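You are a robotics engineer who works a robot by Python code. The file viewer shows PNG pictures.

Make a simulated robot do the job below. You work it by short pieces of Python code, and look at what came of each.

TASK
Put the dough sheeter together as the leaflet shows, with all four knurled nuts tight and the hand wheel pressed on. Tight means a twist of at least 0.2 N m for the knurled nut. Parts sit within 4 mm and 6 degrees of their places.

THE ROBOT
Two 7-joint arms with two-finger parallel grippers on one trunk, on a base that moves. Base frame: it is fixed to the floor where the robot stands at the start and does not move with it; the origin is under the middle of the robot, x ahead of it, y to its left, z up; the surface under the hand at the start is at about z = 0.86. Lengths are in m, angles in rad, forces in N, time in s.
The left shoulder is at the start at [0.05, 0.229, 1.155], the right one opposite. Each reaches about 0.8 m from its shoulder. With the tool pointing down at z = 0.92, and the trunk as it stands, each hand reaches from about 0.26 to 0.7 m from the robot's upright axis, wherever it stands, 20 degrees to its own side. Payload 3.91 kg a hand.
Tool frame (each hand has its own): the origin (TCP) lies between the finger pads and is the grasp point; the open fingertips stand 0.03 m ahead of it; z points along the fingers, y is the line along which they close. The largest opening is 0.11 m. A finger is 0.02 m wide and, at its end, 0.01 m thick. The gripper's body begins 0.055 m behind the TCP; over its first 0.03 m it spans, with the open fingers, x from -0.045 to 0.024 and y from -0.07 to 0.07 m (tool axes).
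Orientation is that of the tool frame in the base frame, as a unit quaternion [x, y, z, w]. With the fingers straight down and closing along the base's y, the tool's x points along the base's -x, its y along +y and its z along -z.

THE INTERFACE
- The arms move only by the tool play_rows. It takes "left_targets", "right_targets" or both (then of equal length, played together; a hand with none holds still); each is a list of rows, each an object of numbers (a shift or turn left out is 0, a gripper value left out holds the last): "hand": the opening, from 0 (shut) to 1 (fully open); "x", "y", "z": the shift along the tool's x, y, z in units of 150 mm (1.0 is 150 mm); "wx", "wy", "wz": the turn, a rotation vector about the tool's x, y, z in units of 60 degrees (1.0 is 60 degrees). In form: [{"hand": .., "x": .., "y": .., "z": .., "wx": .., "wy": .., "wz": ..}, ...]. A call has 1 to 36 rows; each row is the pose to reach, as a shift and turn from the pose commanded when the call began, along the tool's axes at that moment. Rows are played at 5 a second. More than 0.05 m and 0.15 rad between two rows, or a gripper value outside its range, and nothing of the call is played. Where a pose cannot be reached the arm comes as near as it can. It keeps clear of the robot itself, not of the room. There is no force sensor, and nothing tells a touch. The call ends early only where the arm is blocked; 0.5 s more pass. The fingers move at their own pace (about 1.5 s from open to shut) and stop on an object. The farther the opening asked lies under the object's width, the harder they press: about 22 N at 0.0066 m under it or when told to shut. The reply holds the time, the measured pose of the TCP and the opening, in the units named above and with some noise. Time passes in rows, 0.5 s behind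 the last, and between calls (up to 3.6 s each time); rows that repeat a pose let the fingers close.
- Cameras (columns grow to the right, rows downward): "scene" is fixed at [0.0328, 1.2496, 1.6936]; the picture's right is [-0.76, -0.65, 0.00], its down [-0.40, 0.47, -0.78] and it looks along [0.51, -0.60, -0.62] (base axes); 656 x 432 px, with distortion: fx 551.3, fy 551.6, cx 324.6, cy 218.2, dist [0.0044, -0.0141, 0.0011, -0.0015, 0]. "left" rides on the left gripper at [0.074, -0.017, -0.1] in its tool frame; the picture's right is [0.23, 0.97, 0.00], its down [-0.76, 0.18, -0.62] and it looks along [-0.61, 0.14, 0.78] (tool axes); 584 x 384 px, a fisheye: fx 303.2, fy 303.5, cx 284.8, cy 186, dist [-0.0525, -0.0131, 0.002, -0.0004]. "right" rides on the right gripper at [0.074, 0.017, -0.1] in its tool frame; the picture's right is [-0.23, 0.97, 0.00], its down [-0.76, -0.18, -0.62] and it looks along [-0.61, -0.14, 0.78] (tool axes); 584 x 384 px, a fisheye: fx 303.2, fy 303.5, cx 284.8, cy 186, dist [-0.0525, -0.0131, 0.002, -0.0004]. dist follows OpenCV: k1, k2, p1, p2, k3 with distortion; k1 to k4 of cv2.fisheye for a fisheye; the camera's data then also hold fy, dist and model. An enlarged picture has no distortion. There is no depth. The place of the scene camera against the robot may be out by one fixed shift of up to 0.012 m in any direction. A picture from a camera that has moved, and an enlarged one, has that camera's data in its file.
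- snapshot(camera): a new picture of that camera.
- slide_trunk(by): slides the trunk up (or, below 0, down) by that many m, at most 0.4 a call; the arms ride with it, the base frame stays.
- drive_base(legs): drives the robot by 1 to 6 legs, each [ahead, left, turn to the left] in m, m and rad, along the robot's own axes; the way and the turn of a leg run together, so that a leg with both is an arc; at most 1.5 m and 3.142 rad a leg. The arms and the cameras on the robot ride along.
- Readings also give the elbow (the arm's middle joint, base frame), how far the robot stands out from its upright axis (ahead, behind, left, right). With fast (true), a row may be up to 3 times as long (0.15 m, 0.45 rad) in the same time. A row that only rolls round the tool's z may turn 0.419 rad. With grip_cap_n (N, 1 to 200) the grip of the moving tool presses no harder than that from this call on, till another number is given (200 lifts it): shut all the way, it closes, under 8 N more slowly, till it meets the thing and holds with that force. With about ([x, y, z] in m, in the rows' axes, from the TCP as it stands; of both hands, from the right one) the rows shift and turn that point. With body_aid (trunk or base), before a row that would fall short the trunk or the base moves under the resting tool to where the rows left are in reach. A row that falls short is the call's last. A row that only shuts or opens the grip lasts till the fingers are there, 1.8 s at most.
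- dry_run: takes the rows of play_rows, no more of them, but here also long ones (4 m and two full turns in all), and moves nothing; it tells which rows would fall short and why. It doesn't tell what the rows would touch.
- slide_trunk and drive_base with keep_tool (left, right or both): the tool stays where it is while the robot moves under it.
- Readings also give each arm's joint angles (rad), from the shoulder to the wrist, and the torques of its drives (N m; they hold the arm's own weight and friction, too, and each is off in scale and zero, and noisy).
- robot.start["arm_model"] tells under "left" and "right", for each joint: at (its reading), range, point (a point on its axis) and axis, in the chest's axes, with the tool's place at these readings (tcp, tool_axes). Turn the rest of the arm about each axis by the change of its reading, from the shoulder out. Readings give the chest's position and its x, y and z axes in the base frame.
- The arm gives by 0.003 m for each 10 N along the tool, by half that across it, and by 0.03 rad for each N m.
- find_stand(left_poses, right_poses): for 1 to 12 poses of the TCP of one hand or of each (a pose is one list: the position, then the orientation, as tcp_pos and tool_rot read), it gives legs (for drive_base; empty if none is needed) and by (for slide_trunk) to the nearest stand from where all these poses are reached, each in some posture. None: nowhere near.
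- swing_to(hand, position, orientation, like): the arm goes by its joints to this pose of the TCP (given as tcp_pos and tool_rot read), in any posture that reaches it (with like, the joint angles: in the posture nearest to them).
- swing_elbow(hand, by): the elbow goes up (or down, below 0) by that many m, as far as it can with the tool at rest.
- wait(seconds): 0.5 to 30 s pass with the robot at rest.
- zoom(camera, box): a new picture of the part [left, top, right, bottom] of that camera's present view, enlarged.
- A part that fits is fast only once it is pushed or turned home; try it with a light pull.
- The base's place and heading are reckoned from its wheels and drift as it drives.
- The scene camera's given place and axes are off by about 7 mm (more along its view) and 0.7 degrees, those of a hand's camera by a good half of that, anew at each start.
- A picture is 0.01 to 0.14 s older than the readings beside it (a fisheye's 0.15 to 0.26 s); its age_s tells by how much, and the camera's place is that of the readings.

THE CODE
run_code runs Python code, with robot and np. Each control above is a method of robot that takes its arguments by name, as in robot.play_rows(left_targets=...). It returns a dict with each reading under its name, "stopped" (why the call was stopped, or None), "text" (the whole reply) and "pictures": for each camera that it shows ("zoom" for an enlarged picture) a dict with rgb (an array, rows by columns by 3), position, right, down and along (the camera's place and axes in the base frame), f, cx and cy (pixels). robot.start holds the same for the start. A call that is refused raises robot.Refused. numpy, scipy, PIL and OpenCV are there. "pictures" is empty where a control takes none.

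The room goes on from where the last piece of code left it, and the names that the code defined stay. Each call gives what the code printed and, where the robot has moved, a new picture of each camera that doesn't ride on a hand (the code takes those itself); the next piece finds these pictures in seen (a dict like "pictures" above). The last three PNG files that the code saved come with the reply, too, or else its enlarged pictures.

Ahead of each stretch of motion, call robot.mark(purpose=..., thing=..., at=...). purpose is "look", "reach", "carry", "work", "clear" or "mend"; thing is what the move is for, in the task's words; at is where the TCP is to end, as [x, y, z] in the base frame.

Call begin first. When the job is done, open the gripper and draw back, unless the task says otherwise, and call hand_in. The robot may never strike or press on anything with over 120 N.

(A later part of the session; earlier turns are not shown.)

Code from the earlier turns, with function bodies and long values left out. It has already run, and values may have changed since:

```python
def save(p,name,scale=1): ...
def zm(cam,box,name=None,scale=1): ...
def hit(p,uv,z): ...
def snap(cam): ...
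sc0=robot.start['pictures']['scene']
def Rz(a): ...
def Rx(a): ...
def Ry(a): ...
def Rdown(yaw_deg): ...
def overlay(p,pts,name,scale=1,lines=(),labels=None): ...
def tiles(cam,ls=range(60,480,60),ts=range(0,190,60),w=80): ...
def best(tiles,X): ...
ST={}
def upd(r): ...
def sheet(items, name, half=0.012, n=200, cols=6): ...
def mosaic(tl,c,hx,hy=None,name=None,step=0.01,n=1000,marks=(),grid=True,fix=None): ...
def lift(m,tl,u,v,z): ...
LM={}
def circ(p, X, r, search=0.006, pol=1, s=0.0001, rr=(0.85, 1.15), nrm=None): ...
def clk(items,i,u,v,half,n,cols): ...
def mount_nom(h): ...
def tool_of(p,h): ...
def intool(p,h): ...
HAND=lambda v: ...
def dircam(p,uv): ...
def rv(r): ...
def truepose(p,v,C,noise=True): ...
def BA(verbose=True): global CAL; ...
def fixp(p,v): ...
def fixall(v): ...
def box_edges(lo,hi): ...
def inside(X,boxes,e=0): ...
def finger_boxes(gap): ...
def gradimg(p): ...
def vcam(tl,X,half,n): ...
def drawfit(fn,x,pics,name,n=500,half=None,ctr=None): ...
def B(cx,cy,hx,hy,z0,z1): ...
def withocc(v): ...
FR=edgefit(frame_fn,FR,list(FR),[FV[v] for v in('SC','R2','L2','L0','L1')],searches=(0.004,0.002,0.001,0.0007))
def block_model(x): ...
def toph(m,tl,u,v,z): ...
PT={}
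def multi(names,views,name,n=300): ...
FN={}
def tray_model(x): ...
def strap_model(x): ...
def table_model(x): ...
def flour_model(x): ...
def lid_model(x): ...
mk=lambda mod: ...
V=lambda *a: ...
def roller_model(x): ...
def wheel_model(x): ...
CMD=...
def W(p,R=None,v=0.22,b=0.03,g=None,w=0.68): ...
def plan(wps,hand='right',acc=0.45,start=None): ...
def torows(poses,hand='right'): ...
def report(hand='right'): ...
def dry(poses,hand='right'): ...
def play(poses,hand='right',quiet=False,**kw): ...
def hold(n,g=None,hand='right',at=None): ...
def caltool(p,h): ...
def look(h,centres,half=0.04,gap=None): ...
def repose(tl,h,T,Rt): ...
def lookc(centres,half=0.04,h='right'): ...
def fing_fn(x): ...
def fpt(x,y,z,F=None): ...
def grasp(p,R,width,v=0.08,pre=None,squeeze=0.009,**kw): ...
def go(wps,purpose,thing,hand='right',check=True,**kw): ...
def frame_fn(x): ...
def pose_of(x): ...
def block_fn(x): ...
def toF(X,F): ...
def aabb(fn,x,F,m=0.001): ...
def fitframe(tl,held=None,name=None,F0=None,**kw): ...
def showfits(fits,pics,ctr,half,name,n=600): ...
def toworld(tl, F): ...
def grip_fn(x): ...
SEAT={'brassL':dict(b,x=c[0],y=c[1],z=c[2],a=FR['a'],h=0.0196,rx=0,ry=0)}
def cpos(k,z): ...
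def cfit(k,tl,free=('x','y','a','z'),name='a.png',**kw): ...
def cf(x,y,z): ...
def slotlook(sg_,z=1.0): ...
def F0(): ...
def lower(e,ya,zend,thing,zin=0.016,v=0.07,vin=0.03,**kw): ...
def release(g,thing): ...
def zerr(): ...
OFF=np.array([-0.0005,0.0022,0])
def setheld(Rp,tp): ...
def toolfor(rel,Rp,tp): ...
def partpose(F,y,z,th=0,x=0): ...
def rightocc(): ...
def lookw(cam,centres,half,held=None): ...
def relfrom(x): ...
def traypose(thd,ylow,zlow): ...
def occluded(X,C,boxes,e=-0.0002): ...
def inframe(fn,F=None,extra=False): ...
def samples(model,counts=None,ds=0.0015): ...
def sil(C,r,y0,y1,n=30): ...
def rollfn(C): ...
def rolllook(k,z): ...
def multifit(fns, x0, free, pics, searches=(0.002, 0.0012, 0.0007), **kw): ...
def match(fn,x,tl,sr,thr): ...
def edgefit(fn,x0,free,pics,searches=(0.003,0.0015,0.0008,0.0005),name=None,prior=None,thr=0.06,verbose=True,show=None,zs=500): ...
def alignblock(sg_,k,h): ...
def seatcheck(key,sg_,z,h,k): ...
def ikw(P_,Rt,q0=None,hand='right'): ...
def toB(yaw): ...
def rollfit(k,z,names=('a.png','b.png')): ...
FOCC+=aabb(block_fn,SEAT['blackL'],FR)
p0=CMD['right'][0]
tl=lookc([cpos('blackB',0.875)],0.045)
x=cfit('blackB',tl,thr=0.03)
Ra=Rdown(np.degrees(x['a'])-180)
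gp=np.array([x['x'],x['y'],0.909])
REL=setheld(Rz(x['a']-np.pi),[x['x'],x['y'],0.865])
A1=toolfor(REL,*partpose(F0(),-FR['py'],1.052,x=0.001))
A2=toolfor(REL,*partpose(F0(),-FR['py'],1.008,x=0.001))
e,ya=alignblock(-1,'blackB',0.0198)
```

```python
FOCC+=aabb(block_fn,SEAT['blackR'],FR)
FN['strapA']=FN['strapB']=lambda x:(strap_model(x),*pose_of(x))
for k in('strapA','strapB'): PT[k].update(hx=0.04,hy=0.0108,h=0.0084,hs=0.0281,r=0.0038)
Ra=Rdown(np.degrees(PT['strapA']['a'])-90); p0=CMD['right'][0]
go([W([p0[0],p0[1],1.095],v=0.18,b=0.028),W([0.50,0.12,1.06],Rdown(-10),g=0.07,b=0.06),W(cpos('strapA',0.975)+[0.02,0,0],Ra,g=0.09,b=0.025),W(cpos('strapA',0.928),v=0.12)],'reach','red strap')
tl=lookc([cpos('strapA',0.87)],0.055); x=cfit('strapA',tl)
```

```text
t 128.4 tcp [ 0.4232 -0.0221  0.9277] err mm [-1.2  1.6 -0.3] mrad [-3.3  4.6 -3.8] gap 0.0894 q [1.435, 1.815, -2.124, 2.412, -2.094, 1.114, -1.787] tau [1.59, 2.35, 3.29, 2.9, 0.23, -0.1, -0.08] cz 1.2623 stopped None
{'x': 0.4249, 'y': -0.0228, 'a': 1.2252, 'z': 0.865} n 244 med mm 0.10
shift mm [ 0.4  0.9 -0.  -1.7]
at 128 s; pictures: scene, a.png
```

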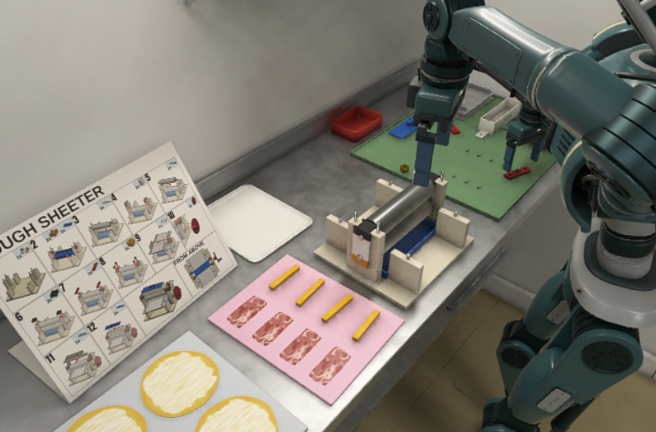

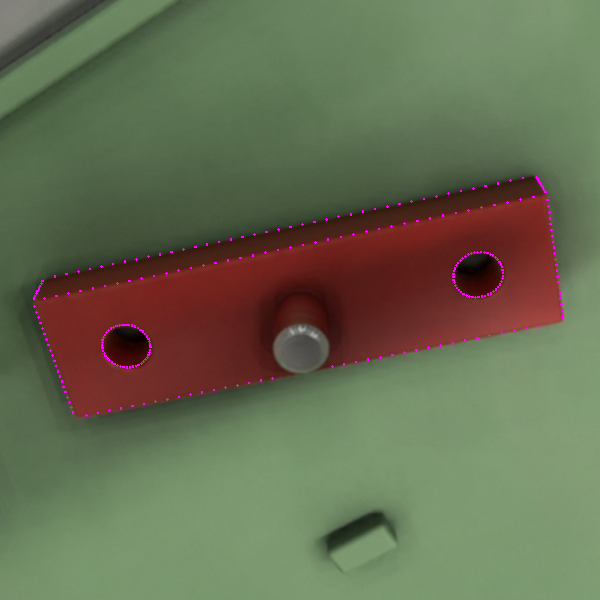

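```python
def pickstrap(x,yaw):
    global REL
    Ra=Rdown(yaw); gp=np.array([x['x'],x['y'],x['z']+0.032])
    grasp(gp,Ra,0.08,pre=[W(gp+[0,0,0.013],Ra,v=0.08,b=0.004)],v=0.05)
    assert 0.077<ST['right_finger_gap']<0.082
    REL=setheld(Rz(np.radians(yaw+90)),[x['x'],x['y'],x['z']]); return gp
gp=pickstrap(x,np.degrees(x['a'])-90)
A1=toolfor(REL,*partpose(F0(),FR['py'],1.06,x=0.001)); A2=toolfor(REL,*partpose(F0(),FR['py'],1.0325,x=0.001))
go([W(gp+[0.003,0,0.03],v=0.1,b=0.015),W([0.485,0.06,1.02],Rdown(-35),b=0.05),W([0.50,0.23,1.095],Rdown(-65),b=0.05),W(*A1,b=0.018),W(*A2,v=0.07)],'carry','red strap')
def alignstrap(sg_,k):
    p0,R0_,_=CMD['right']; tp=p0+R0_@REL[1]
    tl=lookc([tp+[0.028,0,0],tp+[-0.028,0,0]],0.03)+lookc([fpt(0.03,sg_*FR['py'],0.97),fpt(-0.03,sg_*FR['py'],0.97),fpt(-0.09,sg_*0.09,0.94),fpt(0.09,sg_*0.09,0.94),fpt(0,-sg_*FR['py'],0.99)],0.05)
    hb=edgefit(FN[k],dict(PT[k],x=tp[0],y=tp[1],z=tp[2],a=FR['a'],rx=0,ry=0),['x','y','z','a'],[tl],prior=dict(z=.001),searches=(0.0015,0.001,0.0005,0.0004),thr=0.03)
    F=fitframe(tl,(FN[k],hb),F0=F0())
    e=toF([hb['x'],hb['y'],hb['z']],F)-[0,sg_*FR['py'],0]; print('hand: strap in frame',e,'yaw',hb['a']-F['a'])
    tw=toworld(tl,F); c=fpt(e[0],e[1]+sg_*FR['py'],e[2]); hw=dict(hb,x=c[0],y=c[1],z=c[2],a=hb['a']-F['a']+FR['a'])
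    sg=lookw('scene',[fpt(0,sg_*FR['py'],1.01),fpt(-0.07,0,0.93)],0.1,(FN[k],hw))
    lg=lookw('left',[fpt(0,sg_*FR['py'],1.02),fpt(-0.08,0.09,0.94),fpt(-0.08,-0.09,0.94),fpt(0,-sg_*FR['py'],1.0)],0.05,(FN[k],hw))
    h2=edgefit(FN[k],hw,['x','y','z','a','rx','ry'],[tw,sg,lg],searches=(0.001,0.0006,0.0004),thr=0.03)
    e2=toF([h2['x'],h2['y'],h2['z']],FR)-[0,sg_*FR['py'],0]; print('all: strap in frame',e2,'yaw',h2['a']-FR['a'])
    showfits([(FN[k],h2),(frame_fn,FR)],[tw,sg,lg],fpt(0,sg_*FR['py'],1.02),0.055,'a.png',580)
    return e,hb['a']-F['a'],e2,h2['a']-FR['a']
e,ya,e2,ya2=alignstrap(1,'strapA')
```

```text
t 130.1 tcp [ 0.4248 -0.0213  0.8984] err mm [-0.1  1.5  1.4] mrad [ 0.   0.  -0.2] gap 0.0796 q [1.391, 1.726, -2.19, 2.344, -2.173, 1.009, -1.716] tau [1.75, 2.65, 2.27, 2.48, 0.09, -0.07, -0.06] cz 1.2623 stopped None
t 134.6 tcp [0.5092 0.5557 1.0647] err mm [-0.9  1.2  0.2] mrad [ 5.7 -0.  -2.1] gap 0.0799 q [1.62, -0.271, -1.684, 1.007, -1.464, 1.485, 0.009] tau [14.44, 0.67, 5.0, -0.52, 0.2, -0.07, -0.14] cz 1.2653 stopped None
{'x': 0.5098, 'y': 0.5549, 'z': 1.0324, 'a': -0.013} n 213 med mm 0.06
{'x': 0.5074, 'y': 0.4345, 'a': -0.0138, 'dz': 0.0, 'rx': 0.0034, 'ry': 0.0027} n 527 med mm 0.09
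hand: strap in frame [0.0007 0.002  1.032 ] yaw 0.0007396734681869542
{'x': 0.5078, 'y': 0.4343, 'a': -0.0117, 'dz': 0.0007, 'rx': -0.0001, 'ry': -0.0003} n 865 med mm 0.13
{'x': 0.5079, 'y': 0.4354, 'a': -0.0106, 'dz': 0.0005, 'rx': -0.004, 'ry': 0.0008} n 887 med mm 0.16
{'x': 0.5103, 'y': 0.5543, 'z': 1.0316, 'a': -0.0123, 'rx': 0.0192, 'ry': 0.0025} n 430 med mm 0.11
all: strap in frame [0.0007 0.002  1.0316] yaw -0.00016625684803904701
at 135 s; pictures: scene, a.png
```

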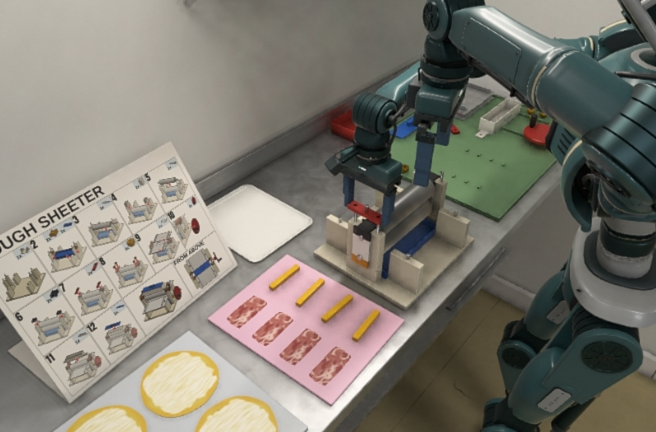

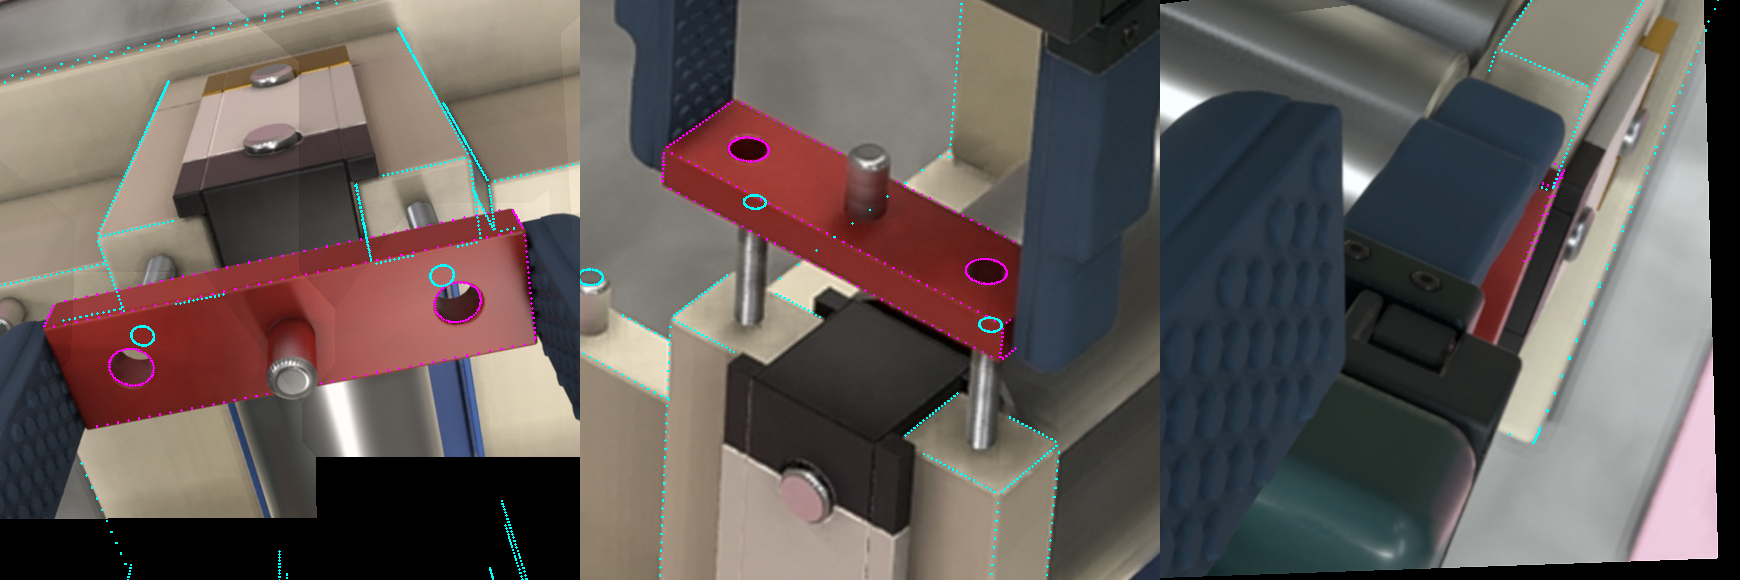

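```python
def nudge(d,dyaw=0,purpose='carry',thing='',v=0.02,n=1):
    p0,R0_,g0=CMD['right']; return go([W(p0+np.array(d),Rz(dyaw)@R0_,v=v)],purpose,thing)
nudge([-0.0007,-0.002,-0.0037],0,thing='red strap')
e,ya,e2,ya2=alignstrap(1,'strapA')
```

```text
t 135.2 tcp [0.5087 0.5534 1.0609] err mm [-0.7  0.9  0.1] mrad [ 5.7 -0.   0.8] gap 0.0799 q [1.614, -0.262, -1.688, 1.023, -1.468, 1.478, 0.014] tau [14.49, 1.47, 4.92, -0.13, 0.18, -0.16, -0.07] cz 1.2653 stopped None
{'x': 0.5092, 'y': 0.5529, 'z': 1.0289, 'a': -0.0111} n 213 med mm 0.06
{'x': 0.5071, 'y': 0.4338, 'a': -0.0133, 'dz': -0.0004, 'rx': 0.0007, 'ry': 0.0038} n 538 med mm 0.09
hand: strap in frame [0.0004 0.0007 1.0291] yaw 0.0022269205132135848
{'x': 0.5078, 'y': 0.4343, 'a': -0.0117, 'dz': 0.0007, 'rx': -0.0, 'ry': -0.0002} n 864 med mm 0.13
{'x': 0.5079, 'y': 0.4354, 'a': -0.0106, 'dz': 0.0005, 'rx': -0.0032, 'ry': 0.001} n 882 med mm 0.16
{'x': 0.5098, 'y': 0.5527, 'z': 1.0283, 'a': -0.0123, 'rx': 0.0135, 'ry': 0.0025} n 411 med mm 0.11
all: strap in frame [0.0002 0.0004 1.0283] yaw -0.0001909320134715932
at 135 s; pictures: scene, a.png
```

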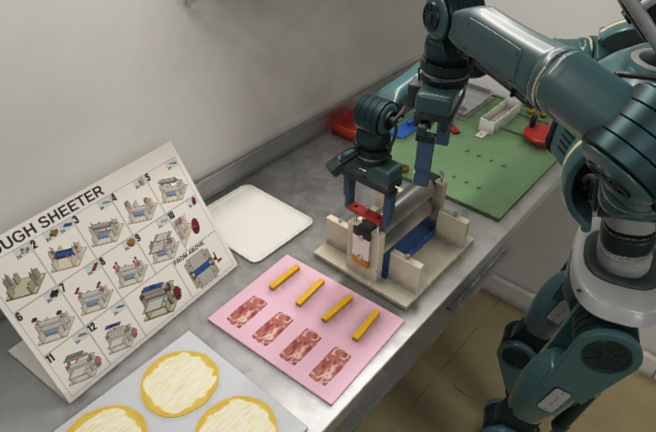

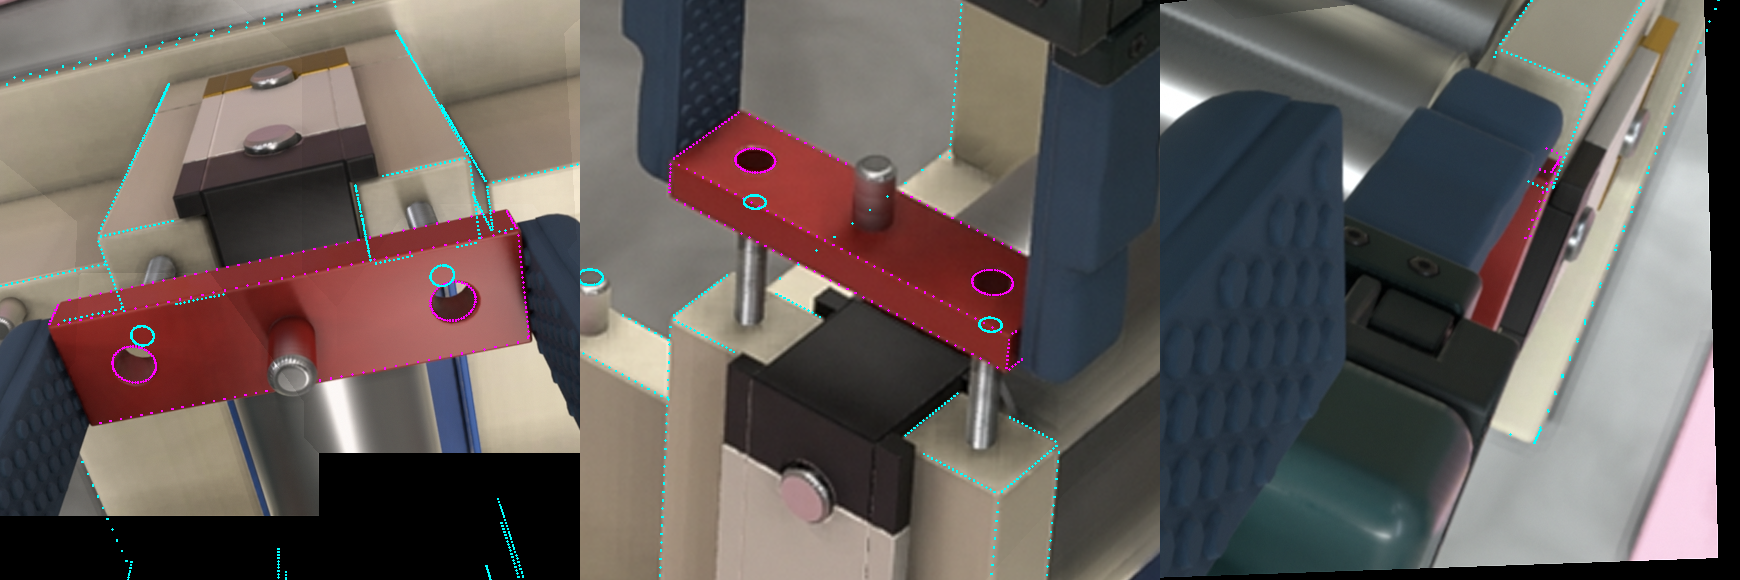

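```python
def slideon(e,ya,ztip,zseat,thing,first=0.007):
    z0=CMD['right'][0][2]-e[2]; p0=CMD['right'][0]; d=-Rz(FR['a'])@np.array([e[0],e[1],0]); Rn=Rz(-ya)@CMD['right'][1]
    top=[p0[0]+d[0],p0[1]+d[1]]
    go([W(top+[max(z0+ztip+0.0012,p0[2]-0.004) if e[2]-ztip>0.003 else p0[2]-0.0008],Rn,v=0.015,b=0.0005),W(top+[z0+ztip-first],v=0.02)],'carry',thing)
    if zerr()>0.0035: print('BLOCKED'); return False
    if ztip-first-zseat>0.0005: go([W(top+[z0+zseat],v=0.04)],'carry',thing)
    return True
ok=slideon(e2,0,1.0265,0.999,'red strap')
def strapcheck(key,sg_,k):
    c=fpt(0,sg_*FR['py'],0.999); x0=dict(PT[k],x=c[0],y=c[1],z=c[2],a=FR['a'],rx=0,ry=0)
    tl=lookc([c+[0.028,0,0],c+[-0.028,0,0]],0.035); sg=look('scene',[c],0.1)
    for t_ in sg: t_['occ']=rightocc()
    x1=edgefit(FN[k],x0,['z'],[sg],searches=(0.002,0.001,0.0005)); SEAT[key]=x1
    showfits([[],[(FN[k],x1)]],[tl,sg],c+[0,0,0.008],0.055,'a.png',600)
strapcheck('strapL',1,'strapA')
```

```text
t 136.1 tcp [0.5096 0.5538 1.0527] err mm [0.3 1.7 0.7] mrad [ 5.7 -0.   0.8] gap 0.0799 q [1.599, -0.262, -1.698, 1.021, -1.477, 1.466, 0.012] tau [14.71, 1.81, 4.78, -0.19, 0.04, -0.15, -0.1] cz 1.2653 stopped None
t 137.2 tcp [0.509  0.5536 1.0329] err mm [-0.3  1.5  1.4] mrad [ 2.8 -2.8  0.8] gap 0.0799 q [1.566, -0.269, -1.723, 1.009, -1.494, 1.438, 0.01] tau [12.84, -0.27, 4.06, -0.05, 0.26, -0.31, -0.12] cz 1.2654 stopped None
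{'z': 1.001} n 172 med mm 0.22
at 137 s; pictures: scene, a.png
```

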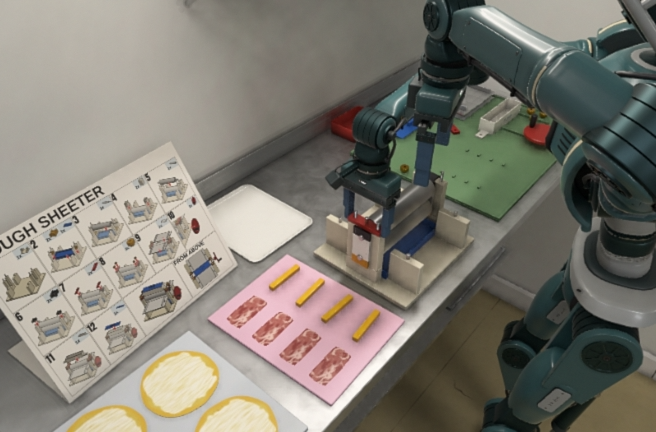

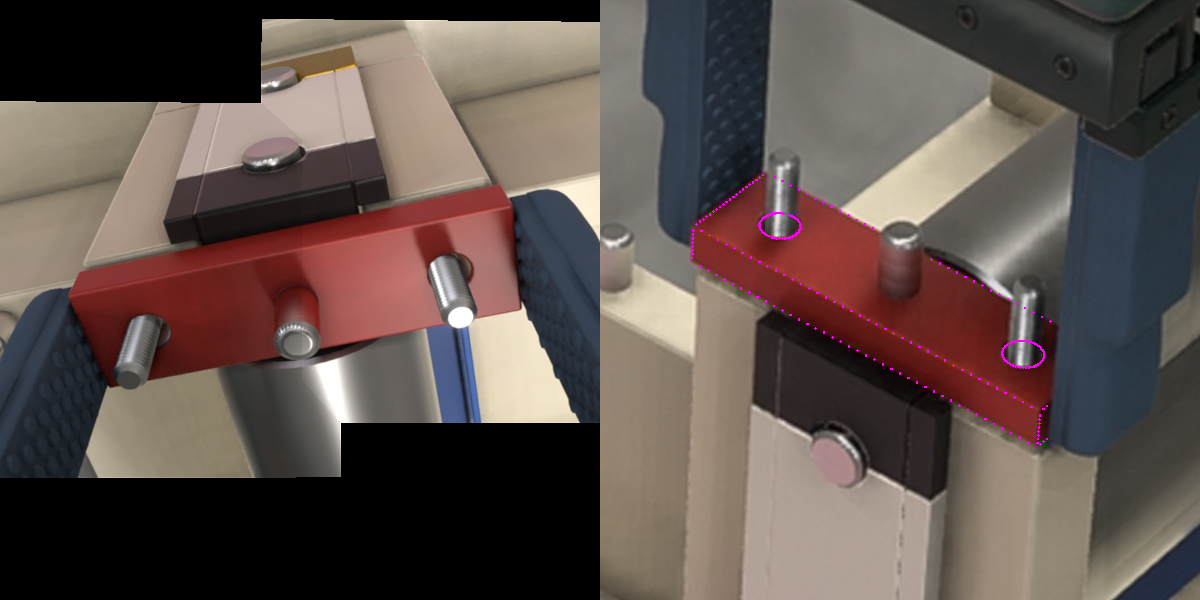

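```python
release(0.089,'red strap')
Ra=Rdown(np.degrees(PT['strapB']['a'])-270); p0=CMD['right'][0]
go([W([p0[0],p0[1],1.10],v=0.18,b=0.028),W([0.58,0.3,1.10],Rdown(-100),b=0.1),W(cpos('strapB',0.985)+[0,0.01,0],Ra,b=0.04),W(cpos('strapB',0.928)+[-0.001,0.001,0],v=0.12)],'reach','red strap')
tl=lookc([cpos('strapB',0.87)],0.055); x=cfit('strapB',tl)
```

```text
t 137.9 tcp [0.5108 0.5525 1.0312] err mm [ 1.5  0.4 -0.3] mrad [ 2.8 -2.8  0.8] gap 0.0888 q [1.564, -0.271, -1.724, 1.009, -1.496, 1.436, 0.01] tau [14.77, 0.95, 4.73, 0.06, 0.25, -0.08, -0.1] cz 1.2653 stopped None
t 142.7 tcp [ 0.6883 -0.1247  0.9283] err mm [0.2 1.6 0.3] mrad [-4.6  4.3  1.3] gap 0.0888 q [1.377, 1.292, -1.812, 1.272, -1.496, 1.15, -0.716] tau [9.6, 3.33, 4.81, 0.07, 0.11, -0.16, -0.03] cz 1.265 stopped None
{'x': 0.6864, 'y': -0.1255, 'a': 2.5516, 'z': 0.8649} n 251 med mm 0.08
shift mm [-2.8  1.8 -0.1 -0.7]
at 143 s; pictures: scene, a.png
```

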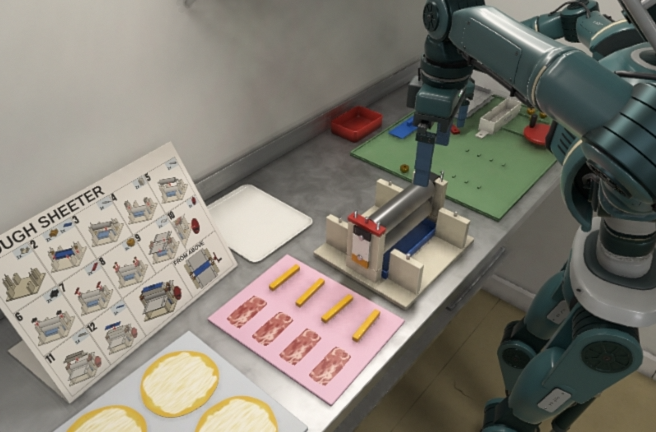

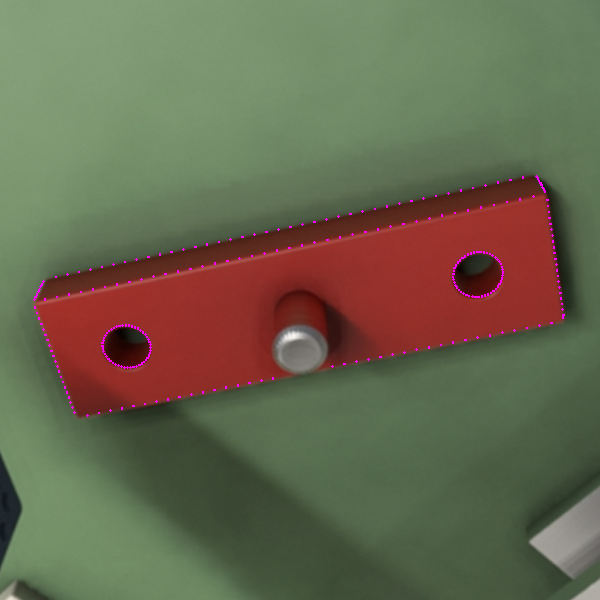

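```python
WV1=lookc([[0.448,-0.228,0.885],[0.52,-0.35,0.88],[0.74,-0.22,0.89],[0.6,-0.2,0.89]],0.075)
gp=pickstrap(x,np.degrees(x['a'])-270)
A1=toolfor(REL,*partpose(F0(),-FR['py']-0.001,1.06,x=0.0005)); A2=toolfor(REL,*partpose(F0(),-FR['py']-0.001,1.0305,x=0.0005))
go([W(gp+[0,0,0.06],v=0.15,b=0.03),W([0.56,0.17,1.09],Rdown(-95),b=0.08),W(*A1,b=0.018),W(*A2,v=0.07)],'carry','red strap')
e,ya,e2,ya2=alignstrap(-1,'strapB')
```

```text
t 144.4 tcp [ 0.6868 -0.1245  0.8977] err mm [0.4 1.  0.8] mrad [-0.9  1.8  2.9] gap 0.08 q [1.339, 1.248, -1.873, 1.225, -1.459, 1.058, -0.73] tau [8.42, 3.03, 3.74, -0.21, 0.04, -0.25, -0.03] cz 1.2657 stopped None
t 148.1 tcp [0.5074 0.318  1.0612] err mm [ 0.6  1.4 -1.3] mrad [-1.4  1.4  2.2] gap 0.08 q [1.669, 0.52, -1.721, 1.993, -1.532, 1.447, 0.199] tau [13.28, 1.08, 5.94, 0.42, 0.11, -0.2, -0.05] cz 1.2646 stopped None
{'x': 0.5067, 'y': 0.3168, 'z': 1.0308, 'a': -0.0102} n 209 med mm 0.05
{'x': 0.5068, 'y': 0.435, 'a': -0.0112, 'dz': -0.0051, 'rx': 0.0004, 'ry': 0.0026} n 648 med mm 0.13
hand: strap in frame [0.0012 0.0003 1.0359] yaw 0.0010533863509163358
{'x': 0.5082, 'y': 0.4335, 'a': -0.0117, 'dz': -0.0002, 'rx': -0.0018, 'ry': -0.0004} n 880 med mm 0.14
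{'x': 0.5079, 'y': 0.4356, 'a': -0.0098, 'dz': 0.0007, 'rx': -0.0013, 'ry': 0.0017} n 1053 med mm 0.13
{'x': 0.508, 'y': 0.3159, 'z': 1.0361, 'a': -0.0099, 'rx': 0.0085, 'ry': -0.0051} n 384 med mm 0.10
all: strap in frame [0.0012 0.0005 1.0361] yaw 0.0021762168795821726
at 148 s; pictures: scene, a.png
```

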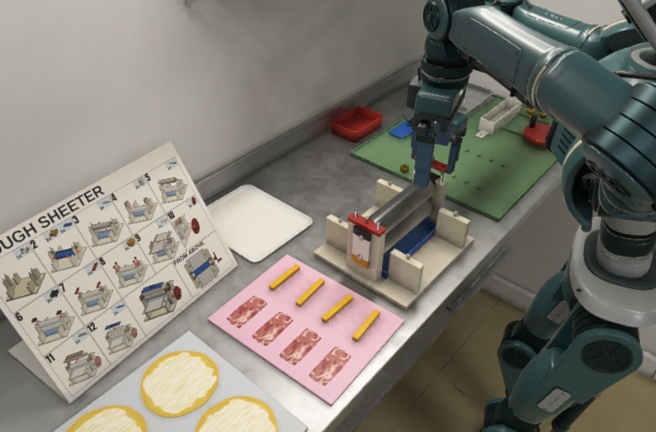

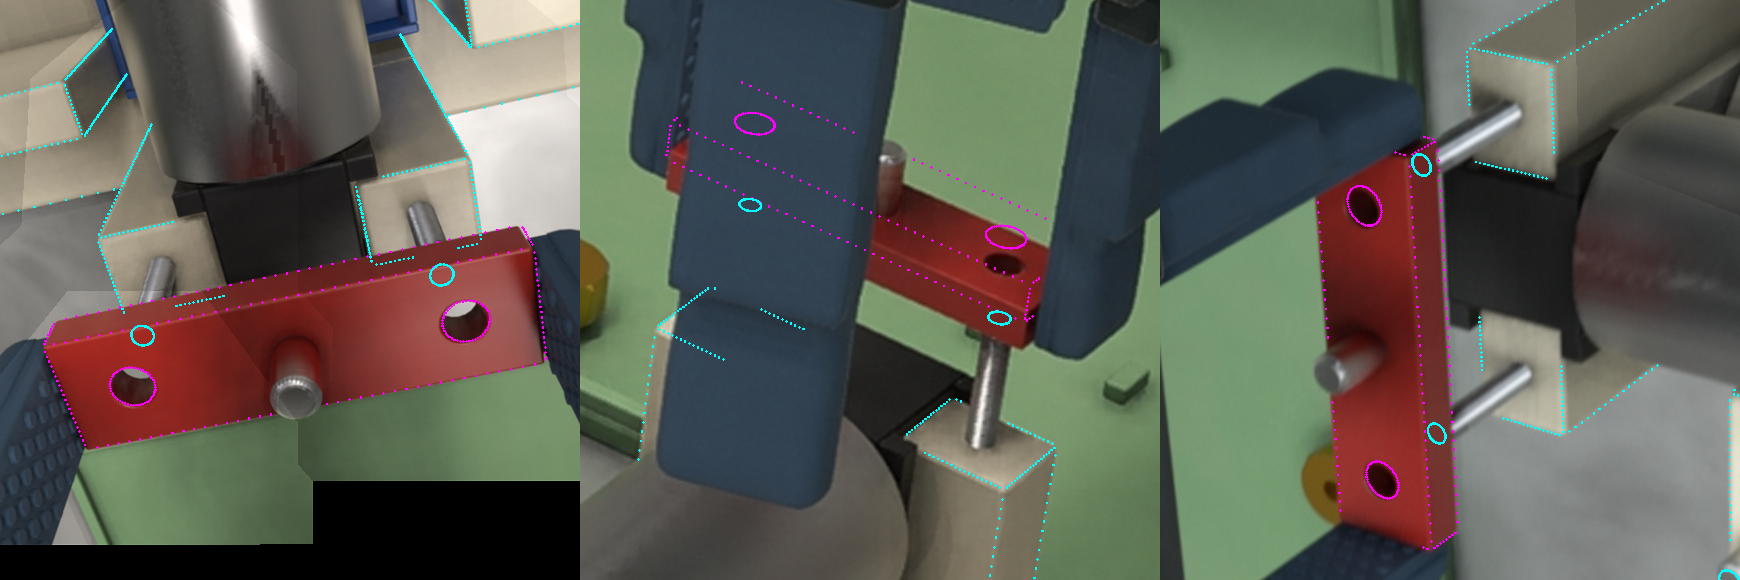

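```python
e,ya,e2,ya2=alignstrap(-1,'strapB')
```

```text
{'x': 0.5066, 'y': 0.3167, 'z': 1.0306, 'a': -0.0102} n 203 med mm 0.06
{'x': 0.5069, 'y': 0.4349, 'a': -0.0115, 'dz': -0.0049, 'rx': 0.0008, 'ry': 0.0034} n 651 med mm 0.12
hand: strap in frame [0.0009 0.0003 1.0356] yaw 0.0012882411315861542
{'x': 0.5082, 'y': 0.4335, 'a': -0.0117, 'dz': -0.0002, 'rx': -0.0018, 'ry': -0.0004} n 886 med mm 0.14
{'x': 0.5079, 'y': 0.4356, 'a': -0.0097, 'dz': 0.0007, 'rx': -0.0013, 'ry': 0.0016} n 1062 med mm 0.13
{'x': 0.5076, 'y': 0.3158, 'z': 1.0358, 'a': 0.0091, 'rx': 0.0192, 'ry': -0.0335} n 376 med mm 0.12
all: strap in frame [0.0009 0.0004 1.0358] yaw 0.021216278401043974
at 148 s; pictures: a.png
```

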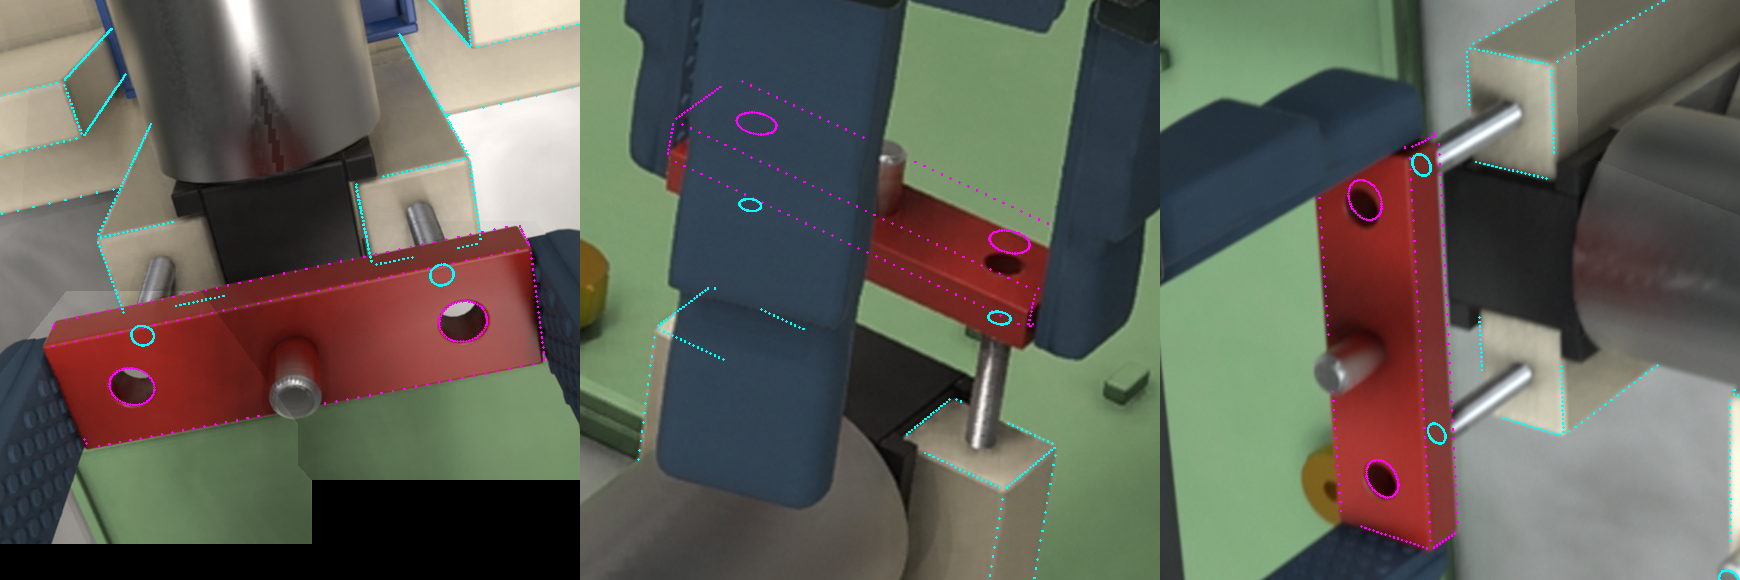

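```python
def go(wps,purpose,thing,hand='right',check=True,settle=0,**kw):
    ps=plan(wps,hand); ps+=[ps[-1]]*settle
    if check:
        d=dry(ps,hand)
        if 'every row is in reach' not in d['text']: print(d['text']); raise RuntimeError('reach')
    robot.mark(purpose=purpose,thing=thing,at=[float(a) for a in ps[-1][0]])
    return play(ps,hand,**kw)
nudge([-0.001,-0.0004,-0.0012],-0.001,thing='red strap',v=0.008)
e,ya,e2,ya2=alignstrap(-1,'strapB')
```

```text
t 148.6 tcp [0.5053 0.318  1.0608] err mm [-0.5  1.8 -0.5] mrad [-1.4  1.4  3.2] gap 0.08 q [1.669, 0.522, -1.721, 1.997, -1.534, 1.445, 0.202] tau [12.54, 1.1, 5.76, 0.06, 0.22, -0.11, -0.09] cz 1.2645 stopped None
{'x': 0.5054, 'y': 0.3162, 'z': 1.0291, 'a': -0.0113} n 209 med mm 0.06
{'x': 0.5063, 'y': 0.4345, 'a': -0.0113, 'dz': -0.0007, 'rx': 0.0001, 'ry': 0.0032} n 646 med mm 0.11
hand: strap in frame [0.0004 0.0002 1.0298] yaw -4.5854070858369206e-05
{'x': 0.5082, 'y': 0.4335, 'a': -0.0118, 'dz': -0.0002, 'rx': -0.0019, 'ry': -0.0004} n 886 med mm 0.14
{'x': 0.5081, 'y': 0.4353, 'a': -0.0105, 'dz': 0.0008, 'rx': -0.002, 'ry': 0.0017} n 1054 med mm 0.13
{'x': 0.5072, 'y': 0.3154, 'z': 1.0297, 'a': -0.014, 'rx': -0.0115, 'ry': -0.0} n 493 med mm 0.10
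all: strap in frame [0.0004 0.     1.0297] yaw -0.0019487421639341421
at 149 s; pictures: scene, a.png
```

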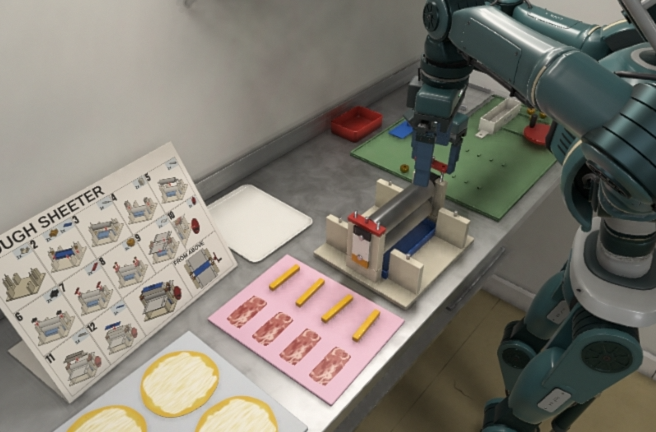

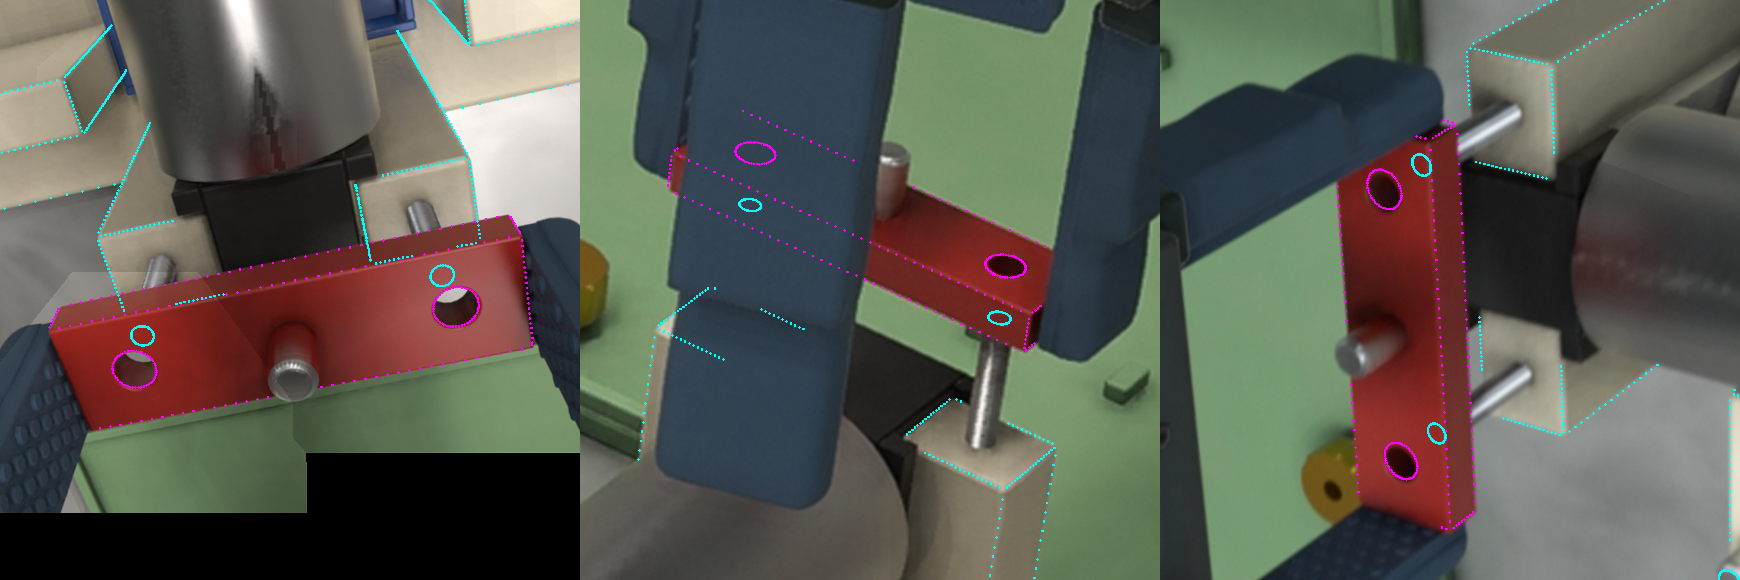

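```python
ok=slideon(e2,0,1.0265,0.9995,'red strap')
strapcheck('strapR',-1,'strapB')
# pin on the strap and the nut's profile
def pin_fn(x): 
    m=strap_model(x); m['circles']=m['circles']+[((0,0,x['ph']),0.0026,2)]; m['occ']=[B(0,0,.004,.004,0,x['ph']-.002)]; return (m,*pose_of(x))
pp=edgefit(pin_fn,dict(PT['strapA'],ph=0.0215),['ph'],V('SC','R2','L0','R0'),searches=(0.002,0.001,0.0005))
def nut_model(x):
    return dict(boxes=[],circles=[((0,0,x['h']),x['r1'],2),((0,0,x['h']),0.0032,2),((0,0,x['hc']),x['r'],2),((0,0,0),x['rc'],2)],occ=[((-x['r']*c,-x['r']*s,x['hc']+.0004),(x['r']*c,x['r']*s,x['h']-.0004)) for c,s in [(np.cos(t),np.sin(t)) for t in np.linspace(.1,1.47,7)]]+[B(0,0,x['rc']*.72,x['rc']*.72,.0004,x['hc'])])
FN['nut']=lambda x:(nut_model(x),*pose_of(x))
n4=dict(x=LM['n4'][0],y=LM['n4'][1],z=0.865,a=0,h=0.0153,r1=0.0108,r=0.0113,hc=0.005,rc=0.008)
showfits([(FN['nut'],n4)],V('SC','R2','L2'),LM['n4']-[0,0,.007],0.02,'b.png',500)
```

```text
t 149.6 tcp [0.504  0.3167 1.0512] err mm [-1.3  0.5  0.1] mrad [-1.4  1.4  3.2] gap 0.08 q [1.648, 0.522, -1.735, 1.998, -1.562, 1.429, 0.206] tau [12.73, 0.3, 5.74, 0.52, 0.12, -0.19, -0.05] cz 1.2645 stopped None
t 150.6 tcp [0.5052 0.3178 1.0334] err mm [-0.1  1.6  2.3] mrad [-2.8  0.   3.2] gap 0.08 q [1.614, 0.515, -1.759, 1.988, -1.604, 1.405, 0.206] tau [11.26, -0.03, 4.37, 0.21, 0.08, -0.34, -0.09] cz 1.2647 stopped None
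{'z': 1.0009} n 106 med mm 0.17
{'ph': 0.0225} n 1152 med mm 0.21
at 151 s; pictures: scene, a.png, b.png
```

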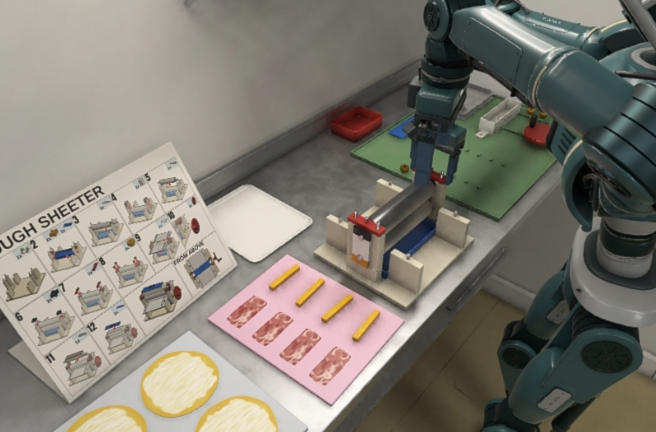

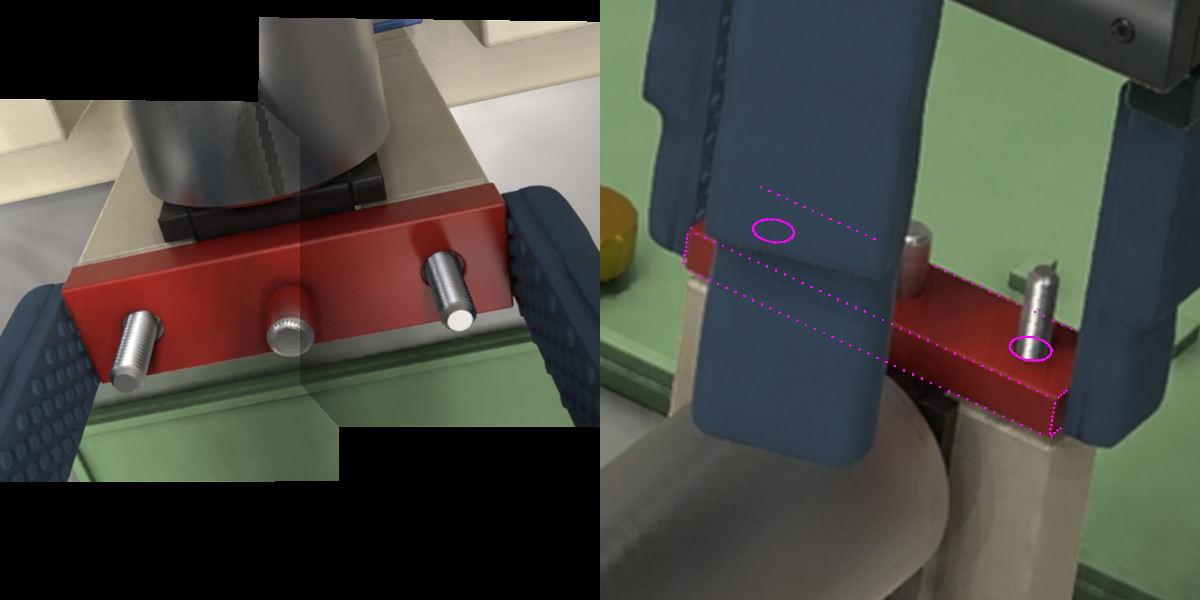

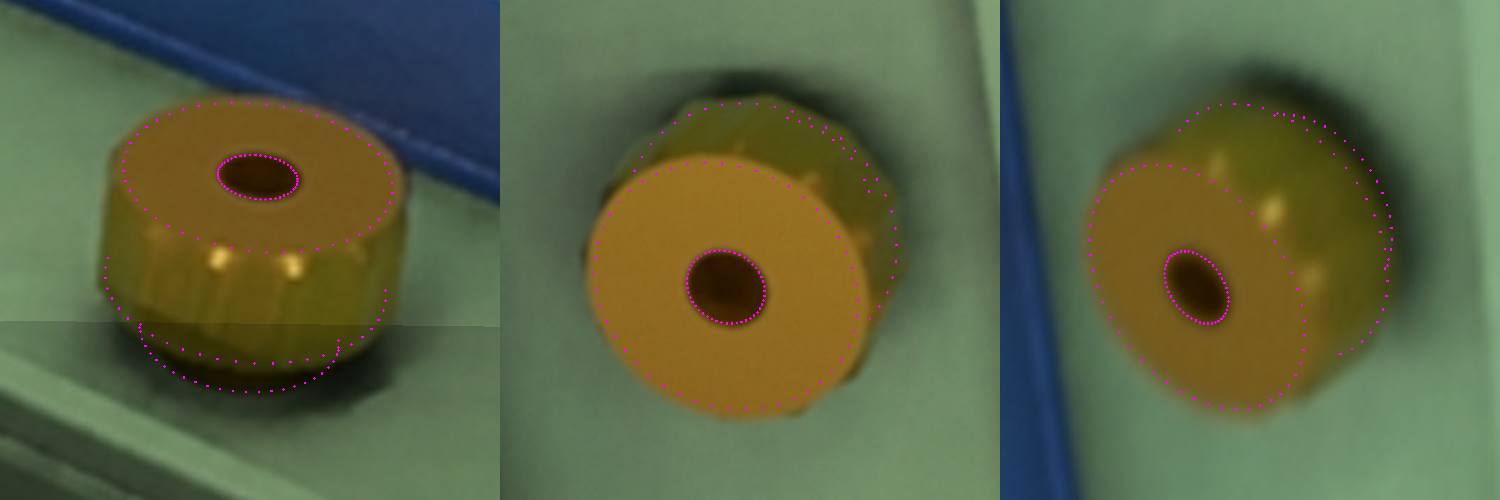

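```python
scn=fixp(snap('scene'),'SC')
wc=np.array(ST['left_tcp_pos'])+[0,0,0.19]
wz=[fixp(zm('scene',[385,0,505,80]),'SC'),fixp(zm('scene',[385,40,505,120]),'SC')]
def wfn(x): return dict(boxes=[],circles=[((0,0,z),r,2) for z,r in((0,0.05),(0,0.06),(-0.055,0.04))]),np.eye(3),wc
showfits([(wfn,{})],[wz],wc-[0,0,0.04],0.11,'a.png',700)
fz=fixp(zm('scene',[460,260,590,346]),'SC'); save(fz,'b.png',1.5)
cz_=fixp(zm('scene',[395,30,505,103]),'SC')
print(hit(fixp(sc0,'SC'),(500,302),0),hit(fixp(sc0,'SC'),(565,331),0))
```

```text
[ 0.4752 -0.4166  0.    ] [ 0.2093 -0.4425  0.    ]
at 151 s; pictures: a.png, b.png
```

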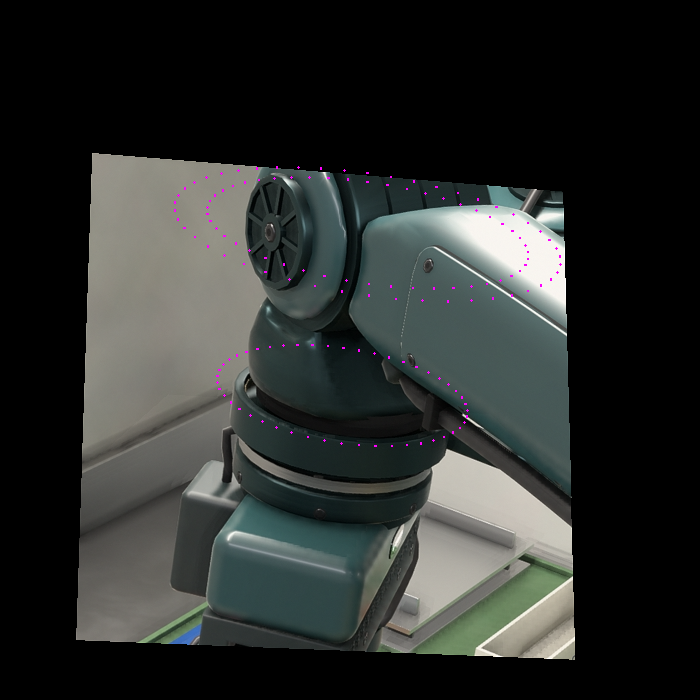

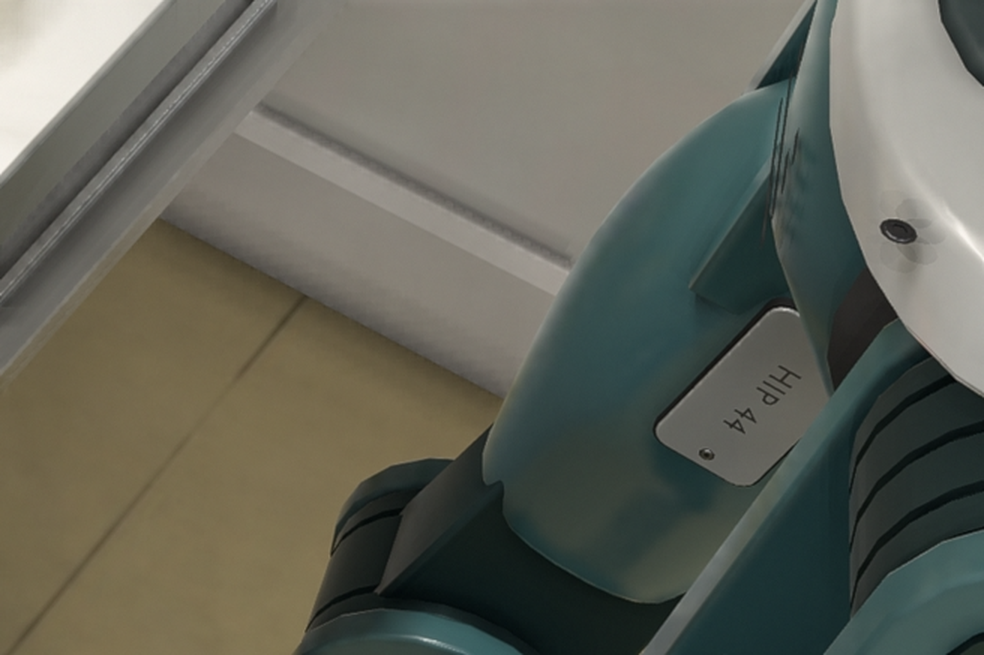

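```python
for k in('strapL','strapR'):
    SEAT[k]['z']=1.0004; FOCC+=aabb(FN['strapA'],SEAT[k],FR)
release(0.089,'red strap')
for k in('n1','n2','n3','n4'): PT[k]=dict(x=LM[k][0],y=LM[k][1],z=0.865,a=0,h=0.0153,r1=0.0115,r=0.012,hc=0.005,rc=0.008); FN[k]=FN['nut']
p0=CMD['right'][0]
go([W([p0[0],p0[1],1.09],v=0.15,b=0.022),W([0.60,0.225,1.06],Rdown(-45),g=0.05,b=0.05),W(cpos('n4',0.975),Rdown(0),g=0.032,b=0.03),W(cpos('n4',0.928),v=0.1)],'reach','knurled nut',settle=1)
def nutfit(tl,x0,name='a.png'):
    # hole and top rim give the centre; height from the rim's size is held by the known z
    c=np.array([x0['x'],x0['y'],x0['z']+x0['h']]); p=best(tl,c)
    Y,R,s=circ(p,c,0.0032,0.005,s=0.00005); x=dict(x0,x=Y[0],y=Y[1]); print('hole',Y,R,s,'shift mm',np.round((Y-c)*1e3,1))
    if name: showfits([(FN['nut'],x)],[tl],Y-[0,0,.006],0.025,name,500)
    return x
tl=lookc([cpos('n4',0.875)],0.03); x=nutfit(tl,dict(PT['n4'],x=cpos('n4',0)[0],y=cpos('n4',0)[1]))
```

```text
t 151.2 tcp [0.507  0.3173 1.0306] err mm [ 1.7  1.1 -0.5] mrad [-2.8  0.   3.2] gap 0.0888 q [1.613, 0.515, -1.763, 1.988, -1.607, 1.401, 0.208] tau [12.2, 1.07, 5.34, 0.77, 0.17, -0.17, -0.07] cz 1.2645 stopped None
t 155.3 tcp [0.6654 0.1664 0.9279] err mm [ 1.2  1.8 -0.1] mrad [-4.  4. -4.] gap 0.032 q [1.415, 0.824, -1.822, 1.555, -1.674, 1.21, -2.079] tau [13.58, 0.81, 5.6, 0.8, 0.22, -0.03, -0.05] cz 1.2652 stopped None
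hole [0.6642 0.1651 0.8803] 0.003417400769643992 0.6006248870273959 shift mm [-0.   0.6  0. ]
at 155 s; pictures: scene, a.png
```

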